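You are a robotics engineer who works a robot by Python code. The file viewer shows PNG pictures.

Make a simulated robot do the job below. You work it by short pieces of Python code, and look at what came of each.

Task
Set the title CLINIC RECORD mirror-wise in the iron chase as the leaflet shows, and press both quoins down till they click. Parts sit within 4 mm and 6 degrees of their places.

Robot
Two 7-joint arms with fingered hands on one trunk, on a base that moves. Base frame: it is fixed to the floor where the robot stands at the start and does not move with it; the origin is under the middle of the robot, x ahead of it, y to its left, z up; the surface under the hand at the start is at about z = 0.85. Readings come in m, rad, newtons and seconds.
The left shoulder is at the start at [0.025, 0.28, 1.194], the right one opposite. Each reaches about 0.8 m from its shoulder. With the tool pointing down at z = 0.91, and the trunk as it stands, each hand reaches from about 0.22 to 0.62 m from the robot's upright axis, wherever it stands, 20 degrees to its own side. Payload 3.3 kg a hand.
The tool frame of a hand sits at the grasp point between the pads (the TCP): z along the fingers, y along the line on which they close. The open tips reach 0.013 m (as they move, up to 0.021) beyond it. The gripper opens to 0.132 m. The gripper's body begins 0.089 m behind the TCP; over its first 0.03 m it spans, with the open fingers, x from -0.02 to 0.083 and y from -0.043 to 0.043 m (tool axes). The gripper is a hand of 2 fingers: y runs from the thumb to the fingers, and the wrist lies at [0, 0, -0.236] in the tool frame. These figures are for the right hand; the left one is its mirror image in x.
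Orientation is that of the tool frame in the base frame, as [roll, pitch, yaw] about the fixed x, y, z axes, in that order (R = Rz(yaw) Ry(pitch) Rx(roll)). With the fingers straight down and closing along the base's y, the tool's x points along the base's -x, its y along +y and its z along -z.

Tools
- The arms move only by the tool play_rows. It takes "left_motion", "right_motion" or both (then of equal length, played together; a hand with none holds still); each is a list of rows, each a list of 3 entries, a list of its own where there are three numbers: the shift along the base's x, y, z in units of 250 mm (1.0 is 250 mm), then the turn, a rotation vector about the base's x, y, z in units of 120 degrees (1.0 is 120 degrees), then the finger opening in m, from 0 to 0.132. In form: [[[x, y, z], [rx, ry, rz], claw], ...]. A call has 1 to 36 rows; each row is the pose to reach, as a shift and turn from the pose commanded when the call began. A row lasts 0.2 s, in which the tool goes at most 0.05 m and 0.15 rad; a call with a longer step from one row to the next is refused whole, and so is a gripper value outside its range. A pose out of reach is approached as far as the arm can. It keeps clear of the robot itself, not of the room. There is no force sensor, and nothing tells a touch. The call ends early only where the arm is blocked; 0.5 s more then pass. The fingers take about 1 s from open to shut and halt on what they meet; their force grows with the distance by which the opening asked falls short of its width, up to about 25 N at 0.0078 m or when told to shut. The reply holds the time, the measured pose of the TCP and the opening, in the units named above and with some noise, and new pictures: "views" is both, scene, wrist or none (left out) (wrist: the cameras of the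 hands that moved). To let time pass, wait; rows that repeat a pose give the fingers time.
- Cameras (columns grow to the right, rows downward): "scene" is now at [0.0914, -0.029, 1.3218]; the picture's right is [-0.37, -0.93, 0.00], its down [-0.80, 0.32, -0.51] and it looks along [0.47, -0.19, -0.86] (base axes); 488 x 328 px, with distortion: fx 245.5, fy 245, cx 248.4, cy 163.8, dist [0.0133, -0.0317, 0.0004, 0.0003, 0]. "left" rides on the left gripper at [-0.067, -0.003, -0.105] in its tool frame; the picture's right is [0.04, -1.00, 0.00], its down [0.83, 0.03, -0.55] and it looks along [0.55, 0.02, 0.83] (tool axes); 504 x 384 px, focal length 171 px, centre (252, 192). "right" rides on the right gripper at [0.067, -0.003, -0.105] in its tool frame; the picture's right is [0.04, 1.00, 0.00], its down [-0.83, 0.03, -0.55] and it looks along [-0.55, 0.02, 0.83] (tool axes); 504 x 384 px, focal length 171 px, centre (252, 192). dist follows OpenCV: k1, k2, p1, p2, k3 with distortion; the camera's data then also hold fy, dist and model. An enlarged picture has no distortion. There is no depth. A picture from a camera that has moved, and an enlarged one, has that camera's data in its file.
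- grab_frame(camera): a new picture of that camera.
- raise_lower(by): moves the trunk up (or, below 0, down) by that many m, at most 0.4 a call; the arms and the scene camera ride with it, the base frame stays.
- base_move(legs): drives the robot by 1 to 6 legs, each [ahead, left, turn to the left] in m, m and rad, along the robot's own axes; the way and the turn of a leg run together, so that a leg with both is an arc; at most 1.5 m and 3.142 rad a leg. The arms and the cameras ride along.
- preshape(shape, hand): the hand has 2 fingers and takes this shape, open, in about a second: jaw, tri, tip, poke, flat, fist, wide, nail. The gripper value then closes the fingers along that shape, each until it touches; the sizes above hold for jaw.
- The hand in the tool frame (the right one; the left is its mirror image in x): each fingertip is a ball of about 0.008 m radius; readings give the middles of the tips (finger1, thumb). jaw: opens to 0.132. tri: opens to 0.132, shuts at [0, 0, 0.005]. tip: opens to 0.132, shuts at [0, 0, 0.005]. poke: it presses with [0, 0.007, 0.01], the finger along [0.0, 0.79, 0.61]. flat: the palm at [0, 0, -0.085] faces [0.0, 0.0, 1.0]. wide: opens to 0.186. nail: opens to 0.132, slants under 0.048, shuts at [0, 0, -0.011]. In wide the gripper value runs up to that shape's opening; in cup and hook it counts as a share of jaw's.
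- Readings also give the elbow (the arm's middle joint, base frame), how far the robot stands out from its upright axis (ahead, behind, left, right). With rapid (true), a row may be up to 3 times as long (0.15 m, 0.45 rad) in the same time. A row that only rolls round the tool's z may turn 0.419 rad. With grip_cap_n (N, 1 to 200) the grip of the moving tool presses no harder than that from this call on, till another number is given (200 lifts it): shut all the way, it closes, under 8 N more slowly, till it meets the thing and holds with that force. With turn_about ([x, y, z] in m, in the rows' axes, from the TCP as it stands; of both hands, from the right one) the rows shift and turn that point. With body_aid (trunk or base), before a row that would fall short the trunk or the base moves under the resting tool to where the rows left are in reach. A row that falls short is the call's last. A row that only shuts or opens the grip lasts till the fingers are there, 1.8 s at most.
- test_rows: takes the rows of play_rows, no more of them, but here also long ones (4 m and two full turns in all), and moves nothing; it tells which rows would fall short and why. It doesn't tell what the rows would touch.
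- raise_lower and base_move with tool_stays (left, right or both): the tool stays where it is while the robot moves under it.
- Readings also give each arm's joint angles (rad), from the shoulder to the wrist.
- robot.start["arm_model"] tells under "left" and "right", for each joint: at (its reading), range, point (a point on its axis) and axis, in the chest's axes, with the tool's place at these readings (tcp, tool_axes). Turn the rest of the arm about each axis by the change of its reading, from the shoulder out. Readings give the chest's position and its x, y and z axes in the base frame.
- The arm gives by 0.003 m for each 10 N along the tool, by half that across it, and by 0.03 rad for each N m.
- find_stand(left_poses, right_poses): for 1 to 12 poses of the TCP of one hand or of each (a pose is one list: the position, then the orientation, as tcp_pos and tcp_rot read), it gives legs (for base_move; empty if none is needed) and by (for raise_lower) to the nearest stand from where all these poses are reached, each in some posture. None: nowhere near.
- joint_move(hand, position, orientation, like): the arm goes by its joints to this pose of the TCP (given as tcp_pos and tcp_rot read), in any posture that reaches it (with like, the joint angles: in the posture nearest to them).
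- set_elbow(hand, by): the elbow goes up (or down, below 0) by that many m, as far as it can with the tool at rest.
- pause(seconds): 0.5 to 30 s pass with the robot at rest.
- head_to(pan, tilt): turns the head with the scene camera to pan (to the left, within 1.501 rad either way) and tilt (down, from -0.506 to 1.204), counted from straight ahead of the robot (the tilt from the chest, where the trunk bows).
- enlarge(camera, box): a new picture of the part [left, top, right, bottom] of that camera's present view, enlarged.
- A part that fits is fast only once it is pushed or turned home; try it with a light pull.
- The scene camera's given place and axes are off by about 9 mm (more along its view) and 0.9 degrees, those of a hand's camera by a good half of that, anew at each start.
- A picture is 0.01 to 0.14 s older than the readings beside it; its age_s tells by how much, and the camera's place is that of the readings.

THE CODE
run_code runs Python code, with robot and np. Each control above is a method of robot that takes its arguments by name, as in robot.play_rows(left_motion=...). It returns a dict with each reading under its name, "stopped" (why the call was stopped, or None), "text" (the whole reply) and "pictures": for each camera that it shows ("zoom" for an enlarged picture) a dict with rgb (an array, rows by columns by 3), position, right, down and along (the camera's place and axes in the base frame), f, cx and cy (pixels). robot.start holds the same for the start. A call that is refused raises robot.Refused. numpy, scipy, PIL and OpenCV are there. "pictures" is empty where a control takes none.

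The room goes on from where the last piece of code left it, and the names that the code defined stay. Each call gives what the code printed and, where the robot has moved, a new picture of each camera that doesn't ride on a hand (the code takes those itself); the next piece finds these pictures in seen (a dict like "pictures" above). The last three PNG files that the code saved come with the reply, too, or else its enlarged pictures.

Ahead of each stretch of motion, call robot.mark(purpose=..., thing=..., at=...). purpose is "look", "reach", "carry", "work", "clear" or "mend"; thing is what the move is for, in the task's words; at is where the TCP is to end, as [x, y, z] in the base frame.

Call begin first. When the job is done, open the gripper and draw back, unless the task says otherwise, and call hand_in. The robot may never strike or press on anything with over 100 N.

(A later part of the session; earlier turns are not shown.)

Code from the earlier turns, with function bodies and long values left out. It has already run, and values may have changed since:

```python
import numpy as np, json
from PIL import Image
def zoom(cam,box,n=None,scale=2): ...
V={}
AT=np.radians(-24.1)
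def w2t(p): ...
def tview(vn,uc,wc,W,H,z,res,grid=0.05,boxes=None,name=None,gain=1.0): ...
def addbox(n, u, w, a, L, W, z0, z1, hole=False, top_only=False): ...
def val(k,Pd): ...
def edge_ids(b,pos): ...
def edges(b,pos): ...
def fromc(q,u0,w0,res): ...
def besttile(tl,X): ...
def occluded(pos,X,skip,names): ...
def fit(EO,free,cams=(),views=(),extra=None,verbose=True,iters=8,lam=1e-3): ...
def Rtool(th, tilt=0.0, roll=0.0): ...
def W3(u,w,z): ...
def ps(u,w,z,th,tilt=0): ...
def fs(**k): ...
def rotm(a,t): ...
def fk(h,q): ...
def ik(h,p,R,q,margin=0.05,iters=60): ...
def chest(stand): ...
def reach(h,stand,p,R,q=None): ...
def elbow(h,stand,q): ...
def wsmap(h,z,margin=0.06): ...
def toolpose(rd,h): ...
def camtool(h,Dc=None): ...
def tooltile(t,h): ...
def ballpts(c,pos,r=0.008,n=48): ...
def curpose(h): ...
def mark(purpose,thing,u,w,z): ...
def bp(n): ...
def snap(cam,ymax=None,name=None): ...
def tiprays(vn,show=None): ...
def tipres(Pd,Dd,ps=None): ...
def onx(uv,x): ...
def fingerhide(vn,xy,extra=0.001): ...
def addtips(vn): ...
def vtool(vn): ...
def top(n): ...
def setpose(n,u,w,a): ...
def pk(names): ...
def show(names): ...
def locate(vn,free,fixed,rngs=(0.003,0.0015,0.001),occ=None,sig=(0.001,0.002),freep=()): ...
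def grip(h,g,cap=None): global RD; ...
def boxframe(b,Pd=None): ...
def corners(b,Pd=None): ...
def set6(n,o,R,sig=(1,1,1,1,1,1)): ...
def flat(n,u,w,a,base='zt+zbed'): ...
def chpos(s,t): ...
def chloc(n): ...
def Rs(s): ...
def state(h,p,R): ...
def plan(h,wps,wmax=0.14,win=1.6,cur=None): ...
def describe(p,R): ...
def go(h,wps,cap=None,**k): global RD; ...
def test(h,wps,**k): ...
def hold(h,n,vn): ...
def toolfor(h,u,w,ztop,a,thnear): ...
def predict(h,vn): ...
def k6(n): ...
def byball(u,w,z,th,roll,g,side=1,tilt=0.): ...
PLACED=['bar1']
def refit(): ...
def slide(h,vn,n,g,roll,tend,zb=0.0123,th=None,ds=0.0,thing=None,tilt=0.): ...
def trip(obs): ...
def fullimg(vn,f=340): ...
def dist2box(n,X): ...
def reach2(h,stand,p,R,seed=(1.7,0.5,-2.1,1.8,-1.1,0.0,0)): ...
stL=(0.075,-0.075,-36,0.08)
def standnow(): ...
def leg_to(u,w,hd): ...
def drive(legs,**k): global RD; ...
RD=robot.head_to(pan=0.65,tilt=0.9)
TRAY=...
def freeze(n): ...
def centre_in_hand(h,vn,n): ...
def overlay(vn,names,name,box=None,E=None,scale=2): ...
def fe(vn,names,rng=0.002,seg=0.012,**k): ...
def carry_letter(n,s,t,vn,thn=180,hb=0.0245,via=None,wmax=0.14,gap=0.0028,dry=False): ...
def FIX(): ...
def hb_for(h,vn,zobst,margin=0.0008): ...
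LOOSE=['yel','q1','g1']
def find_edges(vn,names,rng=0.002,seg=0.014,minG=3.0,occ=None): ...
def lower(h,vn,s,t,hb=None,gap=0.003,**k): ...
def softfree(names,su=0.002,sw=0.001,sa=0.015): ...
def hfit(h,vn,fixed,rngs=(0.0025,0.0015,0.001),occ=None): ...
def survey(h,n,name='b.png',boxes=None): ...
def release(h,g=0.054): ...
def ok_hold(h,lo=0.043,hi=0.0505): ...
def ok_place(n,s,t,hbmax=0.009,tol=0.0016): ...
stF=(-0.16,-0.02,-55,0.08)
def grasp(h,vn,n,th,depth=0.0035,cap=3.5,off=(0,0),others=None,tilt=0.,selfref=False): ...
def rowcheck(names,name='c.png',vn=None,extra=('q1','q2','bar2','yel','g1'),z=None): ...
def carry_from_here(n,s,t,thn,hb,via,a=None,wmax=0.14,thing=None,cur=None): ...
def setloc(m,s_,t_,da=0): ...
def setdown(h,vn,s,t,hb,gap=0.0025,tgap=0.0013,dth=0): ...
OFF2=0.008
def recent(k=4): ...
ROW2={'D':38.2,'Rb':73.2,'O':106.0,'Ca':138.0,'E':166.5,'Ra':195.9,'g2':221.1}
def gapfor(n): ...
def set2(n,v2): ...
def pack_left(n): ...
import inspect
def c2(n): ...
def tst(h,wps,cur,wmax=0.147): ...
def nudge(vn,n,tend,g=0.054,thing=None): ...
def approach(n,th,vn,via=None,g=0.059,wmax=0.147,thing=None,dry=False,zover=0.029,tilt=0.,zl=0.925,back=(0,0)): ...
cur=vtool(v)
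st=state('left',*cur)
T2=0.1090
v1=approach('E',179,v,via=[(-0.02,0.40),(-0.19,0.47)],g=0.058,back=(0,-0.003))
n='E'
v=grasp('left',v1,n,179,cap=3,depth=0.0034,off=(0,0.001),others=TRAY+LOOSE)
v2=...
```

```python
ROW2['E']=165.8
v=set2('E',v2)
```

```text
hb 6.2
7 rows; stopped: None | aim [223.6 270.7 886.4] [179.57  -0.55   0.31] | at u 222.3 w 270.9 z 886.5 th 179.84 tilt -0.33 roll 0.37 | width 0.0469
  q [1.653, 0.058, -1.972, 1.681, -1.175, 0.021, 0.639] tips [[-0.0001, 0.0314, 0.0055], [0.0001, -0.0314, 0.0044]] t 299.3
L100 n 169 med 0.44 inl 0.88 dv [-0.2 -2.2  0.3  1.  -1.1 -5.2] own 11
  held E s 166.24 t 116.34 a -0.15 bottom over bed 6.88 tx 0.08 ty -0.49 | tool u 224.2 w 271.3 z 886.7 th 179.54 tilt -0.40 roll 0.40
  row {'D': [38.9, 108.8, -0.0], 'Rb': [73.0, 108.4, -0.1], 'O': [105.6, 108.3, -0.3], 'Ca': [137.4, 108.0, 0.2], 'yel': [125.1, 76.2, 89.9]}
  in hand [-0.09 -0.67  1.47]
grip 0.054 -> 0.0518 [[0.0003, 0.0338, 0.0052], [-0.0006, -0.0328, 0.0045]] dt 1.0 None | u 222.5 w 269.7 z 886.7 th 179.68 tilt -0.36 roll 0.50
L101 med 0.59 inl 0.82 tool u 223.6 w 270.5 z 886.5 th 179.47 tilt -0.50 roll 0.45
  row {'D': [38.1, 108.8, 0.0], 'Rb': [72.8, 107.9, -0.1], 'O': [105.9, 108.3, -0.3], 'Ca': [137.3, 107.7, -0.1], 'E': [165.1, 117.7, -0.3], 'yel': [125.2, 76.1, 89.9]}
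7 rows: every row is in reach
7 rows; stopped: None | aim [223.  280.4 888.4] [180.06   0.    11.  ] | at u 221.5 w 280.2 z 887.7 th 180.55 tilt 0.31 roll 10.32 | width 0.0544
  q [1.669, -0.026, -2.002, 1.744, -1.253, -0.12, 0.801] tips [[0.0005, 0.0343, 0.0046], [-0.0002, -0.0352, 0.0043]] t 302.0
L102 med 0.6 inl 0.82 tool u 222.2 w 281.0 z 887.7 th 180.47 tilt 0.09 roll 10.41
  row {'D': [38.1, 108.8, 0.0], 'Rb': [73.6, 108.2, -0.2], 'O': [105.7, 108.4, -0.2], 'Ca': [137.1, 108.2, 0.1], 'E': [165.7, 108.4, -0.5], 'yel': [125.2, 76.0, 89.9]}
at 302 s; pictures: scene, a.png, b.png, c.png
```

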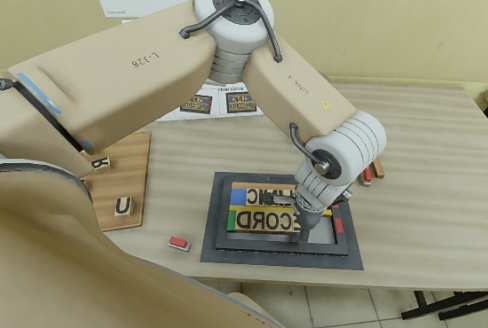

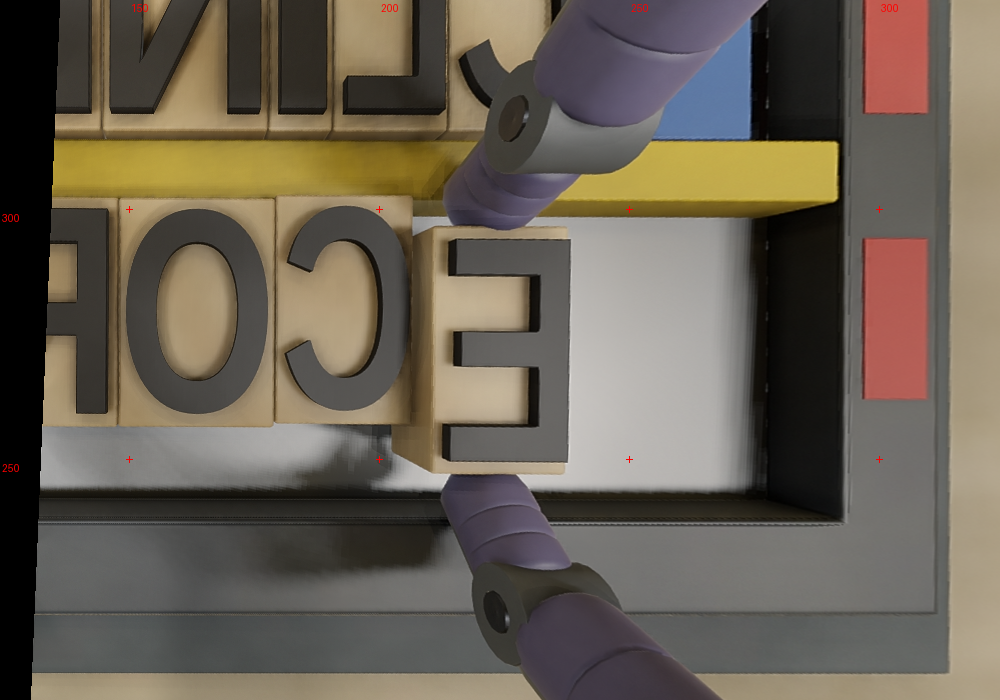

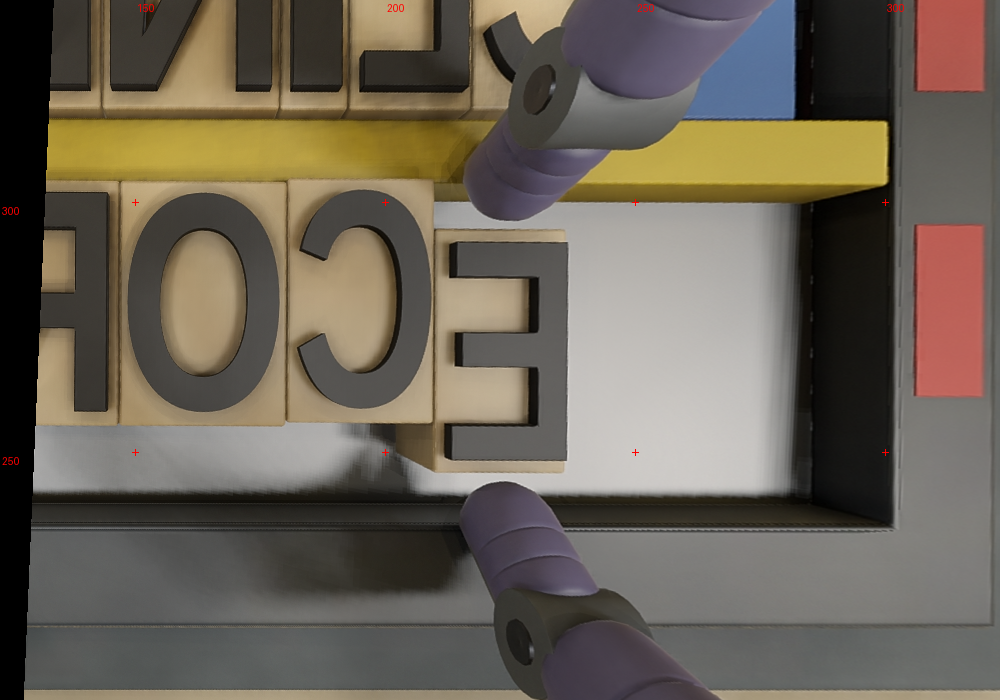

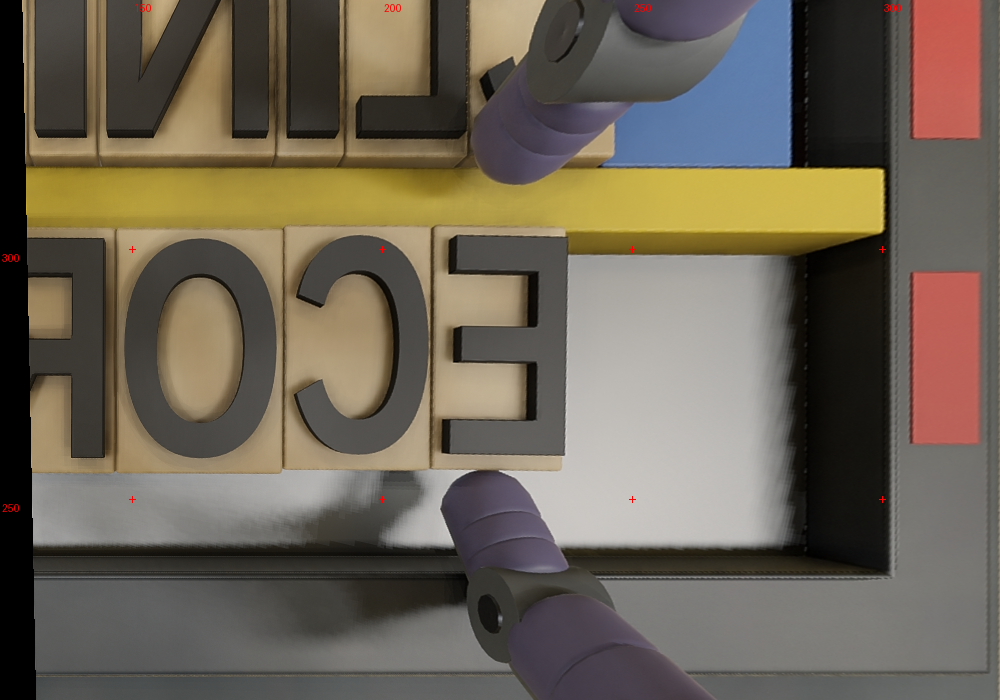

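```python
v1=approach('Ra',298.4,v,via=[(0.02,0.385),(-0.17,0.435)],g=0.058,back=(0,-0.003))
```

```text
20 rows: every row is in reach
20 rows; stopped: None | aim [-316.4  428.8  904. ] [298.36   0.     0.  ] | at u -317.8 w 427.4 z 904.4 th 298.43 tilt 0.43 roll 0.40 | width 0.0578
  q [1.6, 1.817, -1.808, 1.691, -1.351, -0.042, 0.969] tips [[0.0001, 0.0373, 0.0049], [0.0, -0.0371, 0.0034]] t 307.2
L103 n 51 med 0.48 inl 0.92 dv [ 0.8 -1.9 -0.4 -0.8 -1.2  2.3] {'G': 16, 'F': 2, 'P': 15, 'U': 0, 'q1': 0, 'Ra': 14}
  tool u -316.5 w 429.1 z 904.1 th 298.56 tilt 0.49 roll 0.35
L103 n 51 med 0.53 inl 0.98 dv [ 1.1 -1.9 -0.2 -1.3 -0.3  2.8] {'Ra': 14, 'G': 18, 'F': 3, 'P': 15, 'U': 0, 'q1': 0}
  Ra [-316.52, 429.11, -61.69]
  tool u -316.6 w 429.2 z 904.2 th 298.59 tilt 0.44 roll 0.33
at 307 s; pictures: scene, b.png
```

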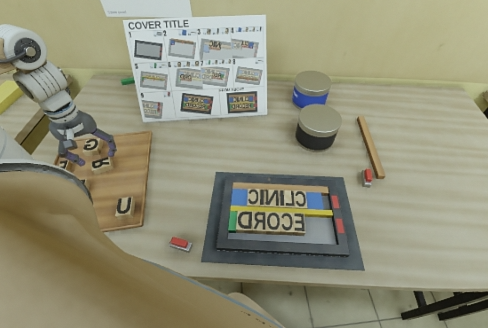

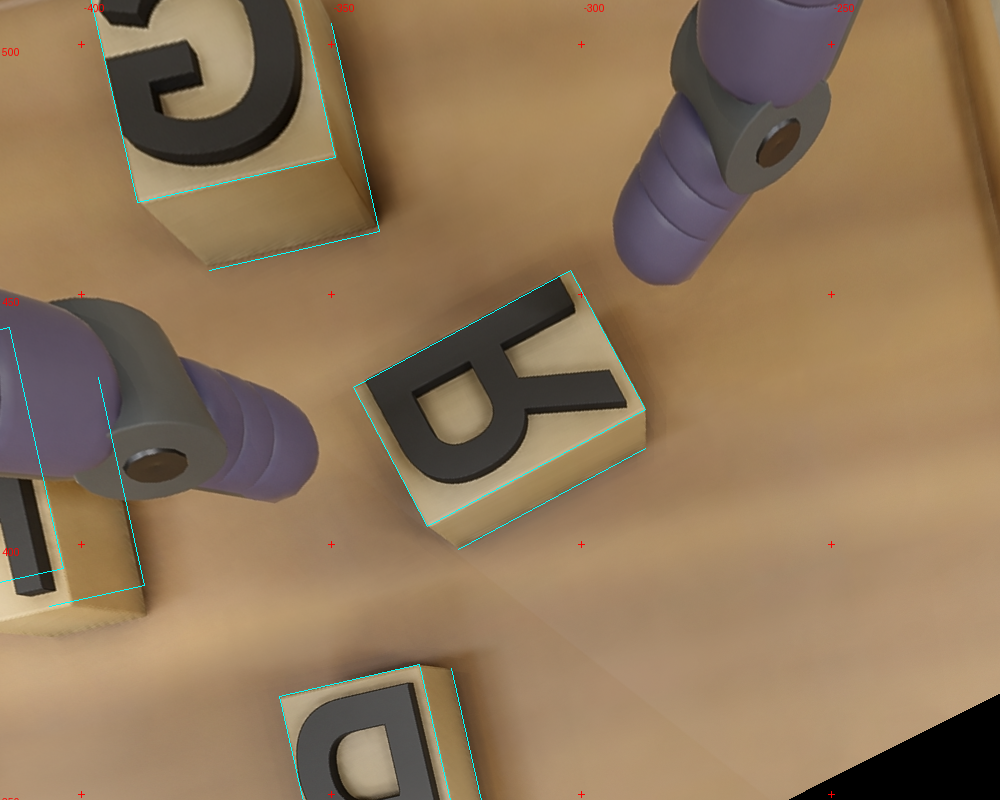

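```python
n='Ra'; ROW2['Ra']=194.6
v=grasp('left',v1,n,298.4,cap=3,depth=0.0040,others=[m for m in TRAY+LOOSE if m!='F'])
print(ok_hold('left'))
if ok_hold('left'):
    v2=carry_letter(n,ROW2[n]/1000,T2+OFF2,v,via=[(-0.17,0.44),(0.04,0.39)],hb=0.029,wmax=0.147,gap=gapfor(n))
```

```text
6 rows; stopped: None | aim [-316.5  429.1  876. ] [298.31   0.     0.  ] | at u -318.2 w 428.2 z 874.8 th 297.89 tilt -0.02 roll 0.10 | width 0.0578
  q [1.492, 1.782, -1.864, 1.656, -1.185, -0.014, 0.958] tips [[0.0001, 0.0373, 0.0049], [0.0, -0.0371, 0.0034]] t 308.7
grip 0.0 -> 0.0468 [[0.0005, 0.0302, 0.0051], [0.0, -0.0325, 0.0039]] dt 1.0 None | u -318.3 w 428.3 z 875.0 th 297.92 tilt 0.01 roll 0.06
L104 n 33 med 0.67 inl 0.94 dv [-0.6 -1.2  0.9 -0.7  0.1  3.2] {'G': 16, 'P': 15, 'U': 0, 'q1': 0}
  tool u -317.1 w 428.2 z 875.9 th 298.10 tilt 0.00 roll 0.02
L104 n 47 med 0.4 inl 0.98 dv [-0.6 -1.3  0.9 -0.5 -0.   3.6] {'Ra': 14, 'G': 17, 'P': 15, 'U': 0, 'q1': 0}
  Ra [-317.51, 428.4, -61.67]
  tool u -317.0 w 428.3 z 875.9 th 298.12 tilt 0.01 roll 0.03
  in hand [ 0.36 -0.37  0.91]
True
21 rows: every row is in reach
21 rows; stopped: None | aim [255.1 271.  908.3] [1.7986e+02 1.0000e-02 3.0000e-02] | at u 254.0 w 269.9 z 908.2 th 179.92 tilt 0.13 roll -0.23 | width 0.0465
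  q [1.695, -0.016, -1.953, 1.552, -1.182, 0.12, 0.597] tips [[0.0005, 0.0302, 0.0051], [-0.0003, -0.0313, 0.0035]] t 315.0
L105 n 178 med 0.5 inl 0.97 dv [ 1.  -2.3  0.1  4.5 -1.1 -2.8] own 17
  held Ra s 198.50 t 116.81 a 0.12 bottom over bed 28.43 tx 0.18 ty 0.17 | tool u 255.1 w 271.5 z 908.0 th 179.75 tilt -0.13 roll -0.28
  row {'Rb': [73.6, 108.2, -0.2], 'O': [105.2, 108.5, -0.1], 'Ca': [137.2, 107.9, -0.1], 'E': [165.9, 108.0, -0.5], 'yel': [125.3, 76.1, 89.9]}
  in hand [ 1.25 -0.07  1.15]
at 315 s; pictures: scene, a.png, b.png
```

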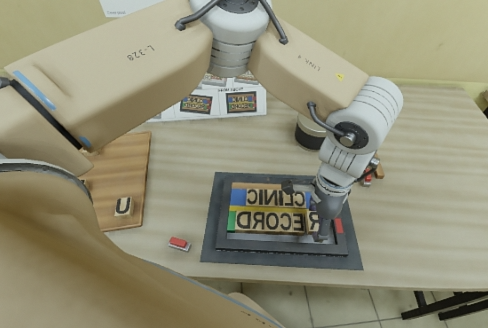

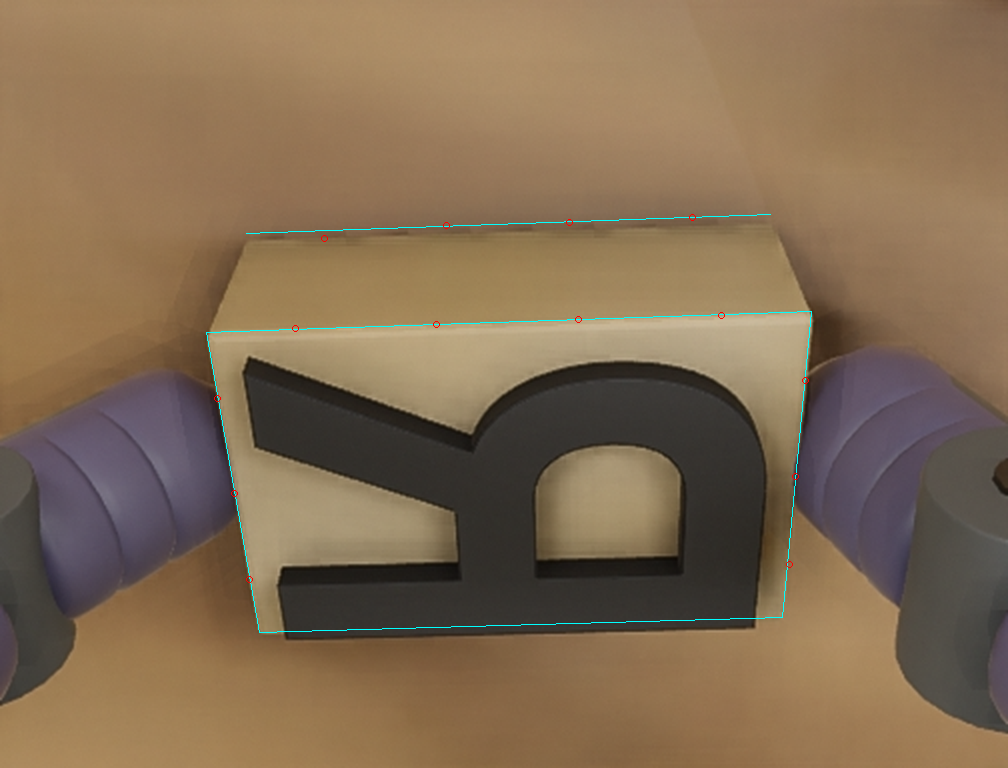

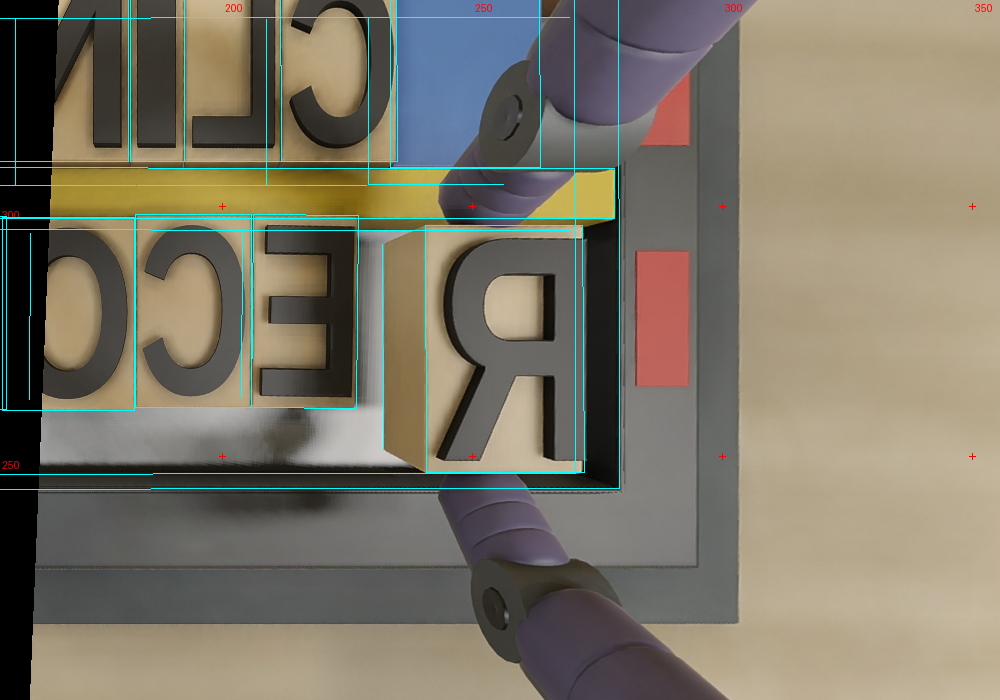

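```python
T2=0.1092
v=set2('Ra',v2)
```

```text
hb 7.2
7 rows; stopped: None | aim [251.2 271.1 886.7] [ 1.7963e+02 -1.3000e-01 -2.8000e-01] | at u 251.1 w 270.1 z 887.6 th 179.86 tilt 0.06 roll -0.25 | width 0.0465
  q [1.648, -0.021, -1.981, 1.531, -1.155, 0.082, 0.583] tips [[0.0005, 0.0302, 0.0051], [-0.0003, -0.0313, 0.0035]] t 316.6
L106 n 169 med 0.55 inl 0.92 dv [-0.  -2.1 -0.1  4.5 -1.1 -3.4] own 14
  held Ra s 195.89 t 117.68 a 0.24 bottom over bed 7.61 tx 0.09 ty 0.48 | tool u 252.5 w 270.6 z 887.2 th 179.66 tilt -0.21 roll -0.30
  row {'Rb': [73.6, 108.2, -0.2], 'O': [105.1, 108.5, -0.1], 'Ca': [137.2, 107.8, -0.2], 'E': [165.8, 108.0, -0.7], 'yel': [125.3, 76.1, 89.9]}
  in hand [ 1.28 -0.08  1.17]
grip 0.054 -> 0.0543 [[0.0001, 0.035, 0.005], [0.0002, -0.0364, 0.0054]] dt 1.3 None | u 251.7 w 269.0 z 888.2 th 179.85 tilt 0.13 roll -0.22
L107 med 0.54 inl 0.92 tool u 251.7 w 270.7 z 887.8 th 179.62 tilt -0.17 roll -0.26
  row {'Rb': [72.5, 108.2, 0.0], 'O': [105.0, 108.4, -0.2], 'Ca': [137.0, 107.8, -0.3], 'E': [165.7, 108.2, -0.8], 'Ra': [194.7, 119.7, -0.8], 'yel': [125.2, 76.2, 89.8]}
7 rows: every row is in reach
7 rows; stopped: None | aim [252.6 280.2 888.4] [180.06   0.    11.  ] | at u 251.4 w 279.0 z 887.3 th 179.89 tilt 0.05 roll 11.18 | width 0.054
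  q [1.669, -0.126, -2.018, 1.583, -1.239, -0.07, 0.737] tips [[0.0001, 0.035, 0.005], [0.0, -0.035, 0.0037]] t 319.6
L108 med 0.62 inl 0.92 tool u 252.7 w 280.0 z 888.1 th 179.86 tilt -0.18 roll 11.21
  row {'Rb': [72.5, 108.2, 0.0], 'O': [105.2, 108.5, -0.1], 'Ca': [137.3, 108.0, -0.2], 'E': [165.7, 108.2, -1.3], 'Ra': [195.0, 109.1, -0.2], 'yel': [125.3, 76.0, 89.8]}
at 320 s; pictures: scene, a.png, b.png, c.png
```

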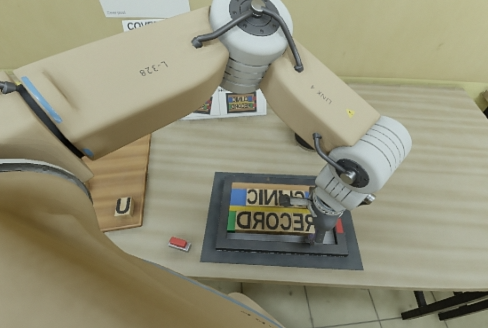

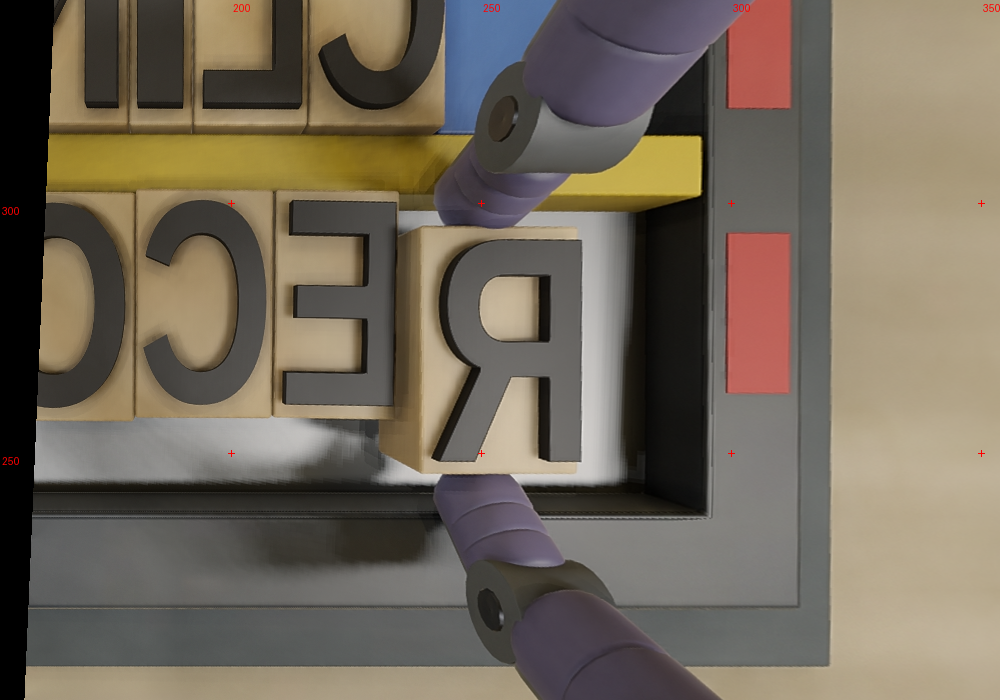

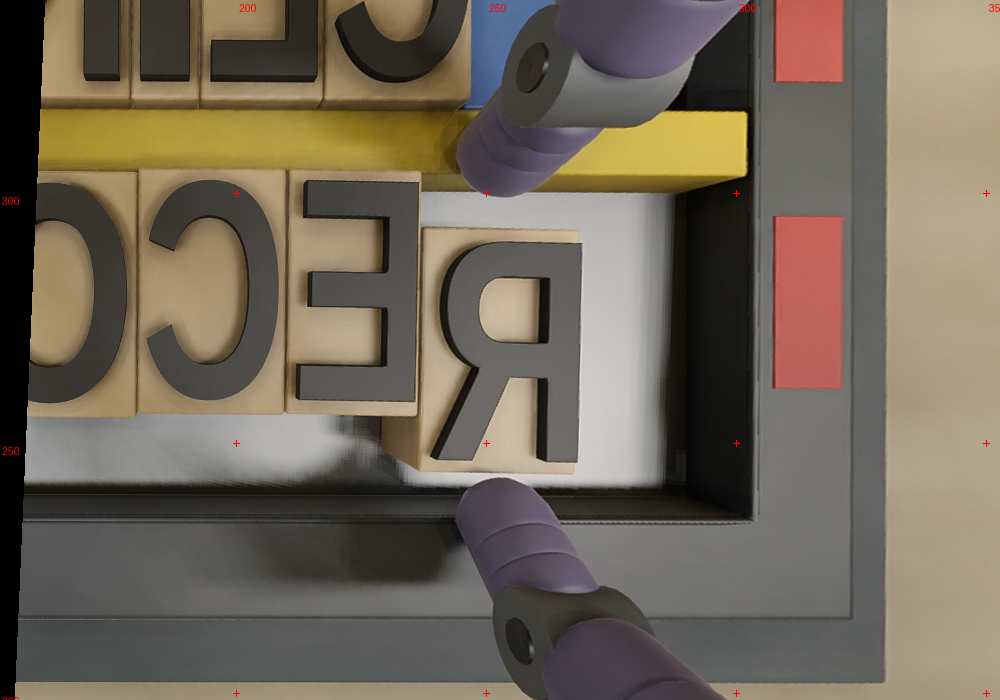

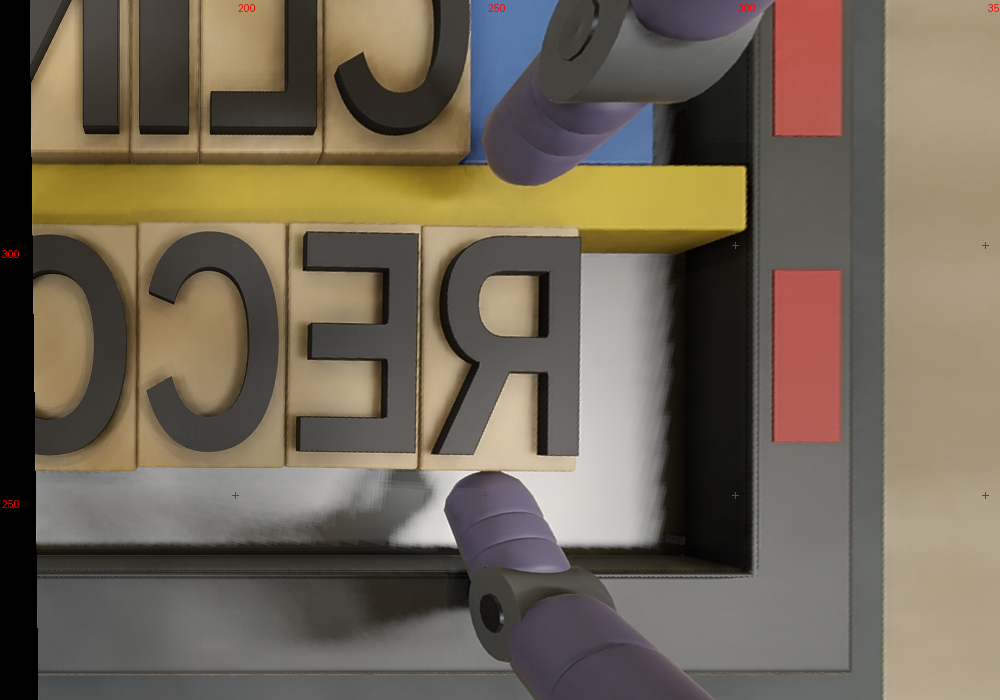

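```python
def segd(p,a,b):
    t=np.clip((p-a)@(b-a)/((b-a)@(b-a)),0,1); return np.linalg.norm(p-a-t*(b-a))
LE=[np.array([-0.265,0.625,0.85])*(1-t)+np.array([-0.286,0.769,1.118])*t for t in np.linspace(0,1,15)]
u,w,a=bp('g2')
for st_ in [(-0.12,-0.02,-60),(-0.16,-0.02,-60),(-0.2,-0.02,-60),(-0.16,-0.02,-70),(-0.2,-0.02,-70),(-0.24,-0.02,-60),(-0.24,-0.02,-70)]:
  for by in (0.08,0.0):
    for th,tl in ((292.4,25),(292.4,32),(284,28)):
        R=Rtool(np.radians(th),np.radians(tl)); p=W3(u,w,0.867)
        q,e=reach2('left',(*st_,by),p,R,seed=(1.7,1.6,-2.0,1.2,-1.0,0,0.9)); el=np.array(elbow('left',(*st_,by),q))
        print(st_,by,th,tl,'e %.3f'%e,np.round(q,2),'sh',el[0],'el',el[1],'wr',el[2],'leaf %.3f'%min(segd(x,el[1],el[2]) for x in LE))
```

```text
(-0.12, -0.02, -60) 0.08 292.4 25 e 0.008 [ 0.88  1.17 -2.52  0.18 -0.04  0.68  1.74] sh [-0.238  0.235  1.274] el [-0.298  0.502  1.172] wr [-0.357  0.751  1.082] leaf 0.072
(-0.12, -0.02, -60) 0.08 292.4 32 e 0.000 [ 1.1   1.27 -2.35  0.5  -0.33  0.31  1.37] sh [-0.238  0.235  1.274] el [-0.301  0.512  1.206] wr [-0.349  0.736  1.067] leaf 0.067
(-0.12, -0.02, -60) 0.08 284 28 e 0.000 [ 0.87  1.22 -2.32  0.27 -0.11  0.57  1.41] sh [-0.238  0.235  1.274] el [-0.305  0.504  1.181] wr [-0.37   0.744  1.076] leaf 0.085
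(-0.12, -0.02, -60) 0.0 292.4 25 e 0.000 [ 1.34  1.24 -2.4   0.21 -0.66  0.65  1.03] sh [-0.238  0.235  1.194] el [-0.283  0.52   1.146] wr [-0.359  0.76   1.081] leaf 0.070
(-0.12, -0.02, -60) 0.0 292.4 32 e 0.000 [ 1.6   1.49 -2.1   0.69 -0.8   0.01  0.8 ] sh [-0.238  0.235  1.194] el [-0.342  0.508  1.18 ] wr [-0.349  0.736  1.067] leaf 0.068
(-0.12, -0.02, -60) 0.0 284 28 e 0.000 [ 1.54  1.44 -2.14  0.51 -0.77  0.27  0.65] sh [-0.238  0.235  1.194] el [-0.328  0.513  1.175] wr [-0.37   0.744  1.076] leaf 0.086
(-0.16, -0.02, -60) 0.08 292.4 25 e 0.003 [ 0.95  1.09 -2.52  0.14 -0.18  0.71  1.67] sh [-0.278  0.235  1.274] el [-0.313  0.505  1.166] wr [-0.359  0.756  1.082] leaf 0.074
(-0.16, -0.02, -60) 0.08 292.4 32 e 0.000 [ 1.21  1.25 -2.27  0.57 -0.48  0.2   1.27] sh [-0.278  0.235  1.274] el [-0.328  0.517  1.214] wr [-0.349  0.736  1.067] leaf 0.068
(-0.16, -0.02, -60) 0.08 284 28 e 0.000 [ 1.13  1.24 -2.28  0.46 -0.37  0.4   1.18] sh [-0.278  0.235  1.274] el [-0.331  0.515  1.206] wr [-0.37   0.744  1.076] leaf 0.087
(-0.16, -0.02, -60) 0.0 292.4 25 e 0.000 [ 1.43  1.2  -2.27  0.25 -0.83  0.49  0.9 ] sh [-0.278  0.235  1.194] el [-0.304  0.524  1.155] wr [-0.359  0.76   1.081] leaf 0.072
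(-0.16, -0.02, -60) 0.0 292.4 32 e 0.000 [ 1.6   1.45 -2.04  0.76 -0.86 -0.08  0.85] sh [-0.278  0.235  1.194] el [-0.37   0.513  1.181] wr [-0.349  0.736  1.067] leaf 0.068
(-0.16, -0.02, -60) 0.0 284 28 e 0.000 [ 1.58  1.43 -2.06  0.62 -0.84  0.12  0.66] sh [-0.278  0.235  1.194] el [-0.363  0.515  1.18 ] wr [-0.37   0.744  1.076] leaf 0.087
(-0.2, -0.02, -60) 0.08 292.4 25 e 0.001 [ 1.03  1.02 -2.52  0.13 -0.32  0.7   1.59] sh [-0.318  0.235  1.274] el [-0.326  0.507  1.165] wr [-0.359  0.759  1.081] leaf 0.074
(-0.2, -0.02, -60) 0.08 292.4 32 e 0.000 [ 1.26  1.19 -2.24  0.59 -0.57  0.14  1.26] sh [-0.318  0.235  1.274] el [-0.349  0.52   1.215] wr [-0.349  0.736  1.067] leaf 0.068
(-0.2, -0.02, -60) 0.08 284 28 e 0.000 [ 1.22  1.2  -2.24  0.51 -0.49  0.31  1.12] sh [-0.318  0.235  1.274] el [-0.355  0.519  1.212] wr [-0.37   0.744  1.076] leaf 0.087
(-0.2, -0.02, -60) 0.0 292.4 25 e 0.000 [ 1.48  1.15 -2.19  0.28 -0.92  0.36  0.87] sh [-0.318  0.235  1.194] el [-0.327  0.526  1.161] wr [-0.359  0.76   1.081] leaf 0.074
(-0.2, -0.02, -60) 0.0 292.4 32 e 0.000 [ 1.6   1.39 -2.02  0.78 -0.9  -0.13  0.92] sh [-0.318  0.235  1.194] el [-0.391  0.518  1.182] wr [-0.349  0.736  1.067] leaf 0.068
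(-0.2, -0.02, -60) 0.0 284 28 e 0.000 [ 1.6   1.38 -2.03  0.68 -0.89  0.04  0.72] sh [-0.318  0.235  1.194] el [-0.39   0.518  1.182] wr [-0.37   0.744  1.076] leaf 0.087
(-0.16, -0.02, -70) 0.08 292.4 25 e 0.000 [ 0.8   1.39 -2.44  0.47  0.01  0.54  1.78] sh [-0.232  0.252  1.274] el [-0.298  0.529  1.209] wr [-0.359  0.76   1.081] leaf 0.072
(-0.16, -0.02, -70) 0.08 292.4 32 e 0.000 [ 1.17  1.5  -2.52  0.76 -0.23  0.2   1.5 ] sh [-0.232  0.252  1.274] el [-0.307  0.532  1.238] wr [-0.349  0.736  1.068] leaf 0.068
(-0.16, -0.02, -70) 0.08 284 28 e 0.000 [ 0.96  1.48 -2.51  0.65  0.02  0.37  1.56] sh [-0.232  0.252  1.274] el [-0.31   0.53   1.229] wr [-0.37   0.744  1.076] leaf 0.085
(-0.16, -0.02, -70) 0.0 292.4 25 e 0.000 [ 1.62  1.59 -2.22  0.49 -0.87  0.27  0.75] sh [-0.232  0.252  1.194] el [-0.314  0.532  1.177] wr [-0.359  0.76   1.081] leaf 0.073
(-0.16, -0.02, -70) 0.0 292.4 32 e 0.000 [ 1.77  1.8  -2.04  0.84 -0.89 -0.19  0.68] sh [-0.232  0.252  1.194] el [-0.367  0.51   1.174] wr [-0.349  0.736  1.067] leaf 0.068
(-0.16, -0.02, -70) 0.0 284 28 e 0.000 [ 1.75  1.76 -2.06  0.68 -0.89  0.02  0.48] sh [-0.232  0.252  1.194] el [-0.357  0.515  1.176] wr [-0.37   0.744  1.076] leaf 0.087
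(-0.2, -0.02, -70) 0.08 292.4 25 e 0.000 [ 1.15  1.39 -2.51  0.59 -0.28  0.45  1.54] sh [-0.272  0.252  1.274] el [-0.321  0.536  1.224] wr [-0.359  0.76   1.081] leaf 0.074
(-0.2, -0.02, -70) 0.08 292.4 32 e 0.000 [ 1.36  1.48 -2.52  0.82 -0.39  0.12  1.41] sh [-0.272  0.252  1.274] el [-0.337  0.535  1.242] wr [-0.349  0.736  1.067] leaf 0.068
(-0.2, -0.02, -70) 0.08 284 28 e 0.000 [ 1.27  1.49 -2.52  0.75 -0.26  0.28  1.32] sh [-0.272  0.252  1.274] el [-0.343  0.533  1.24 ] wr [-0.37   0.744  1.076] leaf 0.087
(-0.2, -0.02, -70) 0.0 292.4 25 e 0.000 [ 1.64  1.57 -2.09  0.58 -0.96  0.1   0.75] sh [-0.272  0.252  1.194] el [-0.349  0.534  1.181] wr [-0.359  0.76   1.081] leaf 0.076
(-0.2, -0.02, -70) 0.0 292.4 32 e 0.000 [ 1.77  1.75 -2.04  0.91 -0.93 -0.25  0.78] sh [-0.272  0.252  1.194] el [-0.394  0.517  1.177] wr [-0.349  0.736  1.067] leaf 0.068
(-0.2, -0.02, -70) 0.0 284 28 e 0.000 [ 1.75  1.73 -2.02  0.79 -0.93 -0.08  0.58] sh [-0.272  0.252  1.194] el [-0.39   0.519  1.179] wr [-0.37   0.744  1.076] leaf 0.087
(-0.24, -0.02, -60) 0.08 292.4 25 e 0.002 [ 1.11  0.95 -2.52  0.15 -0.44  0.66  1.54] sh [-0.358  0.235  1.274] el [-0.341  0.507  1.168] wr [-0.359  0.757  1.081] leaf 0.075
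(-0.24, -0.02, -60) 0.08 292.4 32 e 0.000 [ 1.29  1.11 -2.24  0.57 -0.63  0.12  1.28] sh [-0.358  0.235  1.274] el [-0.364  0.521  1.213] wr [-0.349  0.736  1.067] leaf 0.068
(-0.24, -0.02, -60) 0.08 284 28 e 0.000 [ 1.28  1.14 -2.24  0.52 -0.57  0.27  1.13] sh [-0.358  0.235  1.274] el [-0.373  0.521  1.212] wr [-0.37   0.744  1.076] leaf 0.087
(-0.24, -0.02, -60) 0.0 292.4 25 e 0.000 [ 1.49  1.07 -2.2   0.27 -0.95  0.34  0.93] sh [-0.358  0.235  1.194] el [-0.343  0.525  1.161] wr [-0.359  0.76   1.081] leaf 0.075
(-0.24, -0.02, -60) 0.0 292.4 32 e 0.000 [ 1.6   1.3  -2.02  0.77 -0.94 -0.15  0.99] sh [-0.358  0.235  1.194] el [-0.406  0.523  1.182] wr [-0.349  0.736  1.067] leaf 0.068
(-0.24, -0.02, -60) 0.0 284 28 e 0.000 [ 1.61  1.31 -2.02  0.69 -0.92 -0.    0.79] sh [-0.358  0.235  1.194] el [-0.409  0.523  1.183] wr [-0.37   0.744  1.076] leaf 0.087
(-0.24, -0.02, -70) 0.08 292.4 25 e 0.000 [ 1.23  1.35 -2.38  0.6  -0.48  0.37  1.4 ] sh [-0.312  0.252  1.274] el [-0.344  0.538  1.225] wr [-0.359  0.76   1.081] leaf 0.075
(-0.24, -0.02, -70) 0.08 292.4 32 e 0.000 [ 1.37  1.44 -2.4   0.83 -0.51  0.05  1.37] sh [-0.312  0.252  1.274] el [-0.362  0.538  1.241] wr [-0.349  0.736  1.068] leaf 0.068
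(-0.24, -0.02, -70) 0.08 284 28 e 0.000 [ 1.38  1.46 -2.46  0.79 -0.41  0.2   1.24] sh [-0.312  0.252  1.274] el [-0.369  0.537  1.242] wr [-0.37   0.744  1.076] leaf 0.087
(-0.24, -0.02, -70) 0.0 292.4 25 e 0.000 [ 1.65  1.53 -2.05  0.63 -1.    0.02  0.82] sh [-0.312  0.252  1.194] el [-0.375  0.537  1.183] wr [-0.359  0.76   1.081] leaf 0.077
(-0.24, -0.02, -70) 0.0 292.4 32 e 0.000 [ 1.73  1.67 -2.03  0.94 -0.95 -0.26  0.9 ] sh [-0.312  0.252  1.194] el [-0.413  0.526  1.181] wr [-0.349  0.736  1.067] leaf 0.068
(-0.24, -0.02, -70) 0.0 284 28 e 0.000 [ 1.75  1.68 -2.02  0.85 -0.95 -0.13  0.68] sh [-0.312  0.252  1.194] el [-0.416  0.525  1.181] wr [-0.37   0.744  1.076] leaf 0.087
at 320 s; pictures: none, as the robot has not moved
```

```python
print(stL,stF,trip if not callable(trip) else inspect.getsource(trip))
print(robot.start['stands out'])
print(sorted({tuple(np.round([*w2t(np.array(V[k]['rd']['robot x, y, heading'][:2])),np.degrees(V[k]['rd']['robot x, y, heading'][2]-AT)],2)) for k in V if 'rd' in V[k]}))
print({k:V[k]['rd']['stands out'] for k in list(V)[::12] if 'rd' in V[k]})
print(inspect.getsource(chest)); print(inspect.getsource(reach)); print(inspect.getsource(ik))
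```

```text
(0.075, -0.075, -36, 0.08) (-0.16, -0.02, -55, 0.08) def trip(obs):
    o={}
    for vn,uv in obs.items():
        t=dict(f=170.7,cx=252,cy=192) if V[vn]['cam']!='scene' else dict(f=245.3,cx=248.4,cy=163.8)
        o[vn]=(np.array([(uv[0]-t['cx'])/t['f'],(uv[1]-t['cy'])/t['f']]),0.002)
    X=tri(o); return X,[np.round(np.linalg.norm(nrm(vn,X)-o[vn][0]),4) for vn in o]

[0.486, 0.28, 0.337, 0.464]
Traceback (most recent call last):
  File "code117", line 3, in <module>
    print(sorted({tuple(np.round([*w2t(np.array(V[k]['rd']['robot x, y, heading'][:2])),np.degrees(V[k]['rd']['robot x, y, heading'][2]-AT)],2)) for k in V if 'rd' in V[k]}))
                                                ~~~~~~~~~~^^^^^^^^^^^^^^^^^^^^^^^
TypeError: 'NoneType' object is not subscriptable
at 320 s; pictures: none, as the robot has not moved
```

```python
ok=[k for k in V if V[k].get('rd')]
print(sorted({tuple(np.round([*w2t(np.array(V[k]['rd']['robot x, y, heading'][:2])),np.degrees(V[k]['rd']['robot x, y, heading'][2]-AT)],2).tolist()) for k in ok}))
print({k:V[k]['rd']['stands out'] for k in ok[::6]})
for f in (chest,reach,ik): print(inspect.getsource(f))
print(robot.start['text'][:3000])
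```

```text
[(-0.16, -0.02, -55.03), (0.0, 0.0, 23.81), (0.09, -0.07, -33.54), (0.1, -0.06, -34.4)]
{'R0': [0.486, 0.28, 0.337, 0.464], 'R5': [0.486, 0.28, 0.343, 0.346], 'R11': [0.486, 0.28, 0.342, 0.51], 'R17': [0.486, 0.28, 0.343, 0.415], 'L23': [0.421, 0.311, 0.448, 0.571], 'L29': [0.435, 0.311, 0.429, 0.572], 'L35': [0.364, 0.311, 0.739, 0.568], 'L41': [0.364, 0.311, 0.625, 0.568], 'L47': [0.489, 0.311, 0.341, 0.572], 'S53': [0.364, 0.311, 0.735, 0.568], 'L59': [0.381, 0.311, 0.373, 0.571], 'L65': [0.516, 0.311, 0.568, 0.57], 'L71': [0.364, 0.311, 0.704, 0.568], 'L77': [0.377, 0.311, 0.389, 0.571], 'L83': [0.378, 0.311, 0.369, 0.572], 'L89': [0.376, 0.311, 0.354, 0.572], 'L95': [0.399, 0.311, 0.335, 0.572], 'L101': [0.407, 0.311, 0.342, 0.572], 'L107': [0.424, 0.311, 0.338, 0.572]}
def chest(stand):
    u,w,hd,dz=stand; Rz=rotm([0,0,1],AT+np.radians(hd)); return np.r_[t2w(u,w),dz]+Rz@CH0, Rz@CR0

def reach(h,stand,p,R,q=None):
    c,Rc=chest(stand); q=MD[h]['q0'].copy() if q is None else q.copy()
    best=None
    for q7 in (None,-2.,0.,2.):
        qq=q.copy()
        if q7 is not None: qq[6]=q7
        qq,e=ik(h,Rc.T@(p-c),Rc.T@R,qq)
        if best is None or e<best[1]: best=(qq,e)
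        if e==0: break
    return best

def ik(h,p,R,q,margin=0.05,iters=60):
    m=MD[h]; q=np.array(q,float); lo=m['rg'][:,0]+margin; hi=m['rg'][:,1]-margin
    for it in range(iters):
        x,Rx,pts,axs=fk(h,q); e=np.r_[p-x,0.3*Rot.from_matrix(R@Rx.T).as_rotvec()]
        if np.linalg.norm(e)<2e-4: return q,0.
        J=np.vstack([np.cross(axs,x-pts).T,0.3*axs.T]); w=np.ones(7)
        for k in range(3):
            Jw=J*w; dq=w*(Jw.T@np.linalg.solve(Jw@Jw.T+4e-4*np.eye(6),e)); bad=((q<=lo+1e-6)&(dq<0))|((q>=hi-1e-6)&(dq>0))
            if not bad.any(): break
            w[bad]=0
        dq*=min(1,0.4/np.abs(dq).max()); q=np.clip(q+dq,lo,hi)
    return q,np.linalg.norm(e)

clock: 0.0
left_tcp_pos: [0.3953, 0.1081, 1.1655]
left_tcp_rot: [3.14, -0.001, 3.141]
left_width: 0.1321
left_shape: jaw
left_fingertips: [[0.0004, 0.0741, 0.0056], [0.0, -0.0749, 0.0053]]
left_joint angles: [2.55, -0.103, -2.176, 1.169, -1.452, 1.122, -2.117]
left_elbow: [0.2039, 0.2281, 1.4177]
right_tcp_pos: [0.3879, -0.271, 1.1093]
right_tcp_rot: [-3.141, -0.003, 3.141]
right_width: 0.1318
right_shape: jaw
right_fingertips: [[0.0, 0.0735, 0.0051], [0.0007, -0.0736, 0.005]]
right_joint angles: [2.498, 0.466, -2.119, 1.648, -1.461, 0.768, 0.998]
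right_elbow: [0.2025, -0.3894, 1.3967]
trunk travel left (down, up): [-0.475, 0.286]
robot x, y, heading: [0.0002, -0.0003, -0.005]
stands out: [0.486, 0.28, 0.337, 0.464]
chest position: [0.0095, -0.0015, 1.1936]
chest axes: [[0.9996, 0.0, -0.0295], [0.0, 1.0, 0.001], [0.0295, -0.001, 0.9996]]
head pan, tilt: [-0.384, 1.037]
at 320 s; pictures: none, as the robot has not moved
```

```python
cur=vtool(v); st=state('left',*cur)
wps=[dict(w=st[1]-0.003,v=0.004,n=1.3),dict(z=0.908,roll=6,v=0.012),dict(u=0.02,w=0.40,z=0.925,th=215,tilt=7,roll=0,g=0.060),dict(u=-0.19,w=0.49,th=252,tilt=16),dict(u=-0.365,w=0.555,th=285,tilt=24)]
if test('left',wps,cur=cur,wmax=0.147):
    mark('reach','green spacer',-0.3966,0.852,0.866); go('left',wps,cur=cur,wmax=0.147)
    drive([leg_to(-0.175,-0.02,-68)],tool_stays='left')
    print(describe(*curpose('left')),RD['left_joint angles'],RD['chest position'])
    v=snap('left'); Image.fromarray(robot.grab_frame(camera='left')['pictures']['left']['rgb']).resize((1008,768)).save('a.png')
```

```text
22 rows: every row is in reach
22 rows; stopped: None | aim [-365.  555.  925.] [285.  24.   0.] | at u -365.0 w 553.9 z 924.3 th 285.24 tilt 24.40 roll -0.30 | width 0.0586
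  q [1.957, 1.852, -2.04, 1.506, -1.068, -0.297, 0.461] tips [[-0.0003, 0.0378, 0.0045], [-0.0005, -0.038, 0.005]] t 325.0
[[-0.19236205473304896, 0.20988696164290988, -0.5864482410867777]] None stand [-1.7200e-01 -2.0000e-02 -6.8318e+01] t 331.1
u -357.2 w 554.7 z 924.5 th 285.08 tilt 24.41 roll -0.15 [1.735, 2.416, -1.862, 2.402, -1.464, -0.641, 1.429] [0.0522, 0.1624, 1.2618]
at 331 s; pictures: scene, a.png
```

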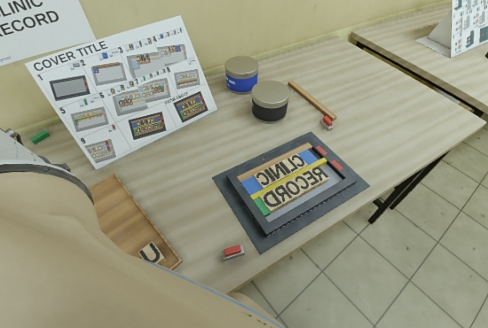

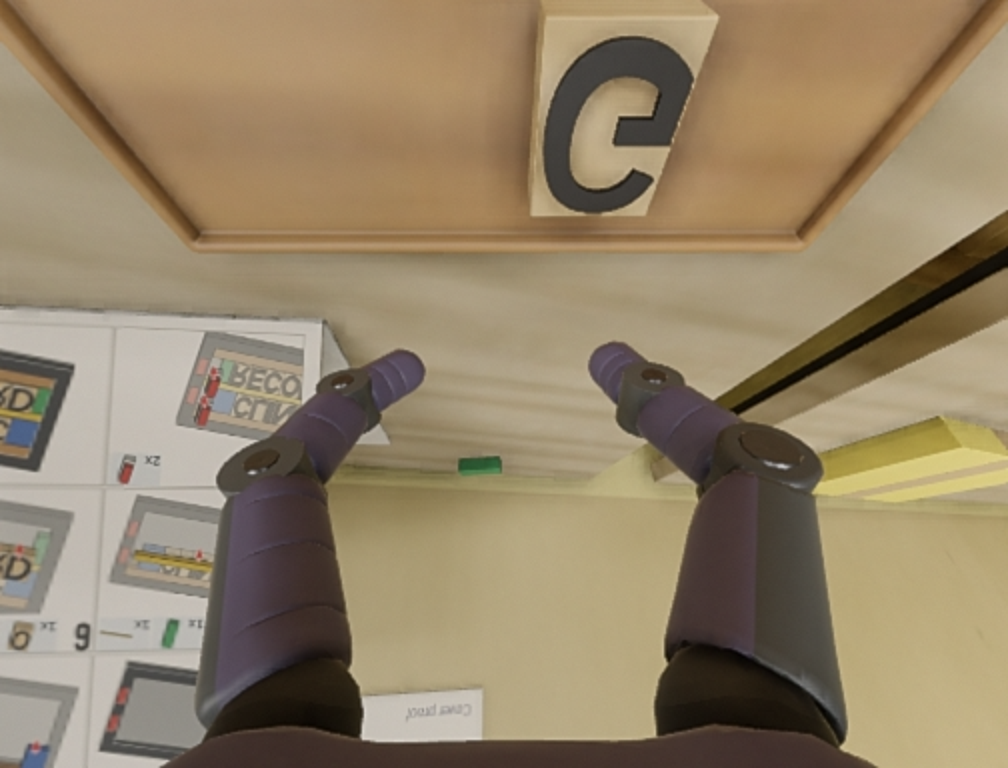

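```python
s=snap('scene'); base=['ch','mat','q1','q2','bar2','U']
locate(s,[],base,rngs=(0.012,0.008,0.004,0.002),sig=(0.008,0.015),occ=base+PLACED)
locate(v,[],['G'],rngs=(0.012,0.008,0.004,0.002),sig=(0.006,0.006))
tview(s,-0.36,0.80,0.25,0.22,0.8655,0.00025,boxes=['g2'],name='a.png')
tview(v,-0.36,0.80,0.25,0.22,0.8655,0.00025,boxes=['g2'],name='b.png')
z=zoom('scene',[0,0,200,180],'c.png',scale=2)
u,w,a=bp('g2')
for th,tl in ((285,28),(288,27),(292,26)):
    print(th,tl,tst('left',[dict(u=-0.40,w=0.70,z=0.915,th=th,tilt=tl),dict(u=u-0.003,w=w-0.015,z=0.895),dict(u=u,w=w,z=0.866,v=0.01)],curpose('left')))
```

```text
S110 n 162 med 0.23 inl 0.93 dv [ 0.7  0.3  0.2 -0.2 -0.3  0.2] {'ch': 46, 'mat': 40, 'q1': 8, 'q2': 12, 'bar2': 35, 'U': 10}
L109 n 14 med 0.07 inl 1.0 dv [ 0.8 -0.1  0.1  1.  -0.1 -0.9] {'G': 14}
  tool u -357.5 w 555.5 z 924.6 th 285.00 tilt 24.41 roll -0.09
285 28 (13, 'every row is in reach')
288 27 (13, 'every row is in reach')
292 26 (13, 'every row is in reach')
at 331 s; pictures: scene, a.png, b.png, c.png
```

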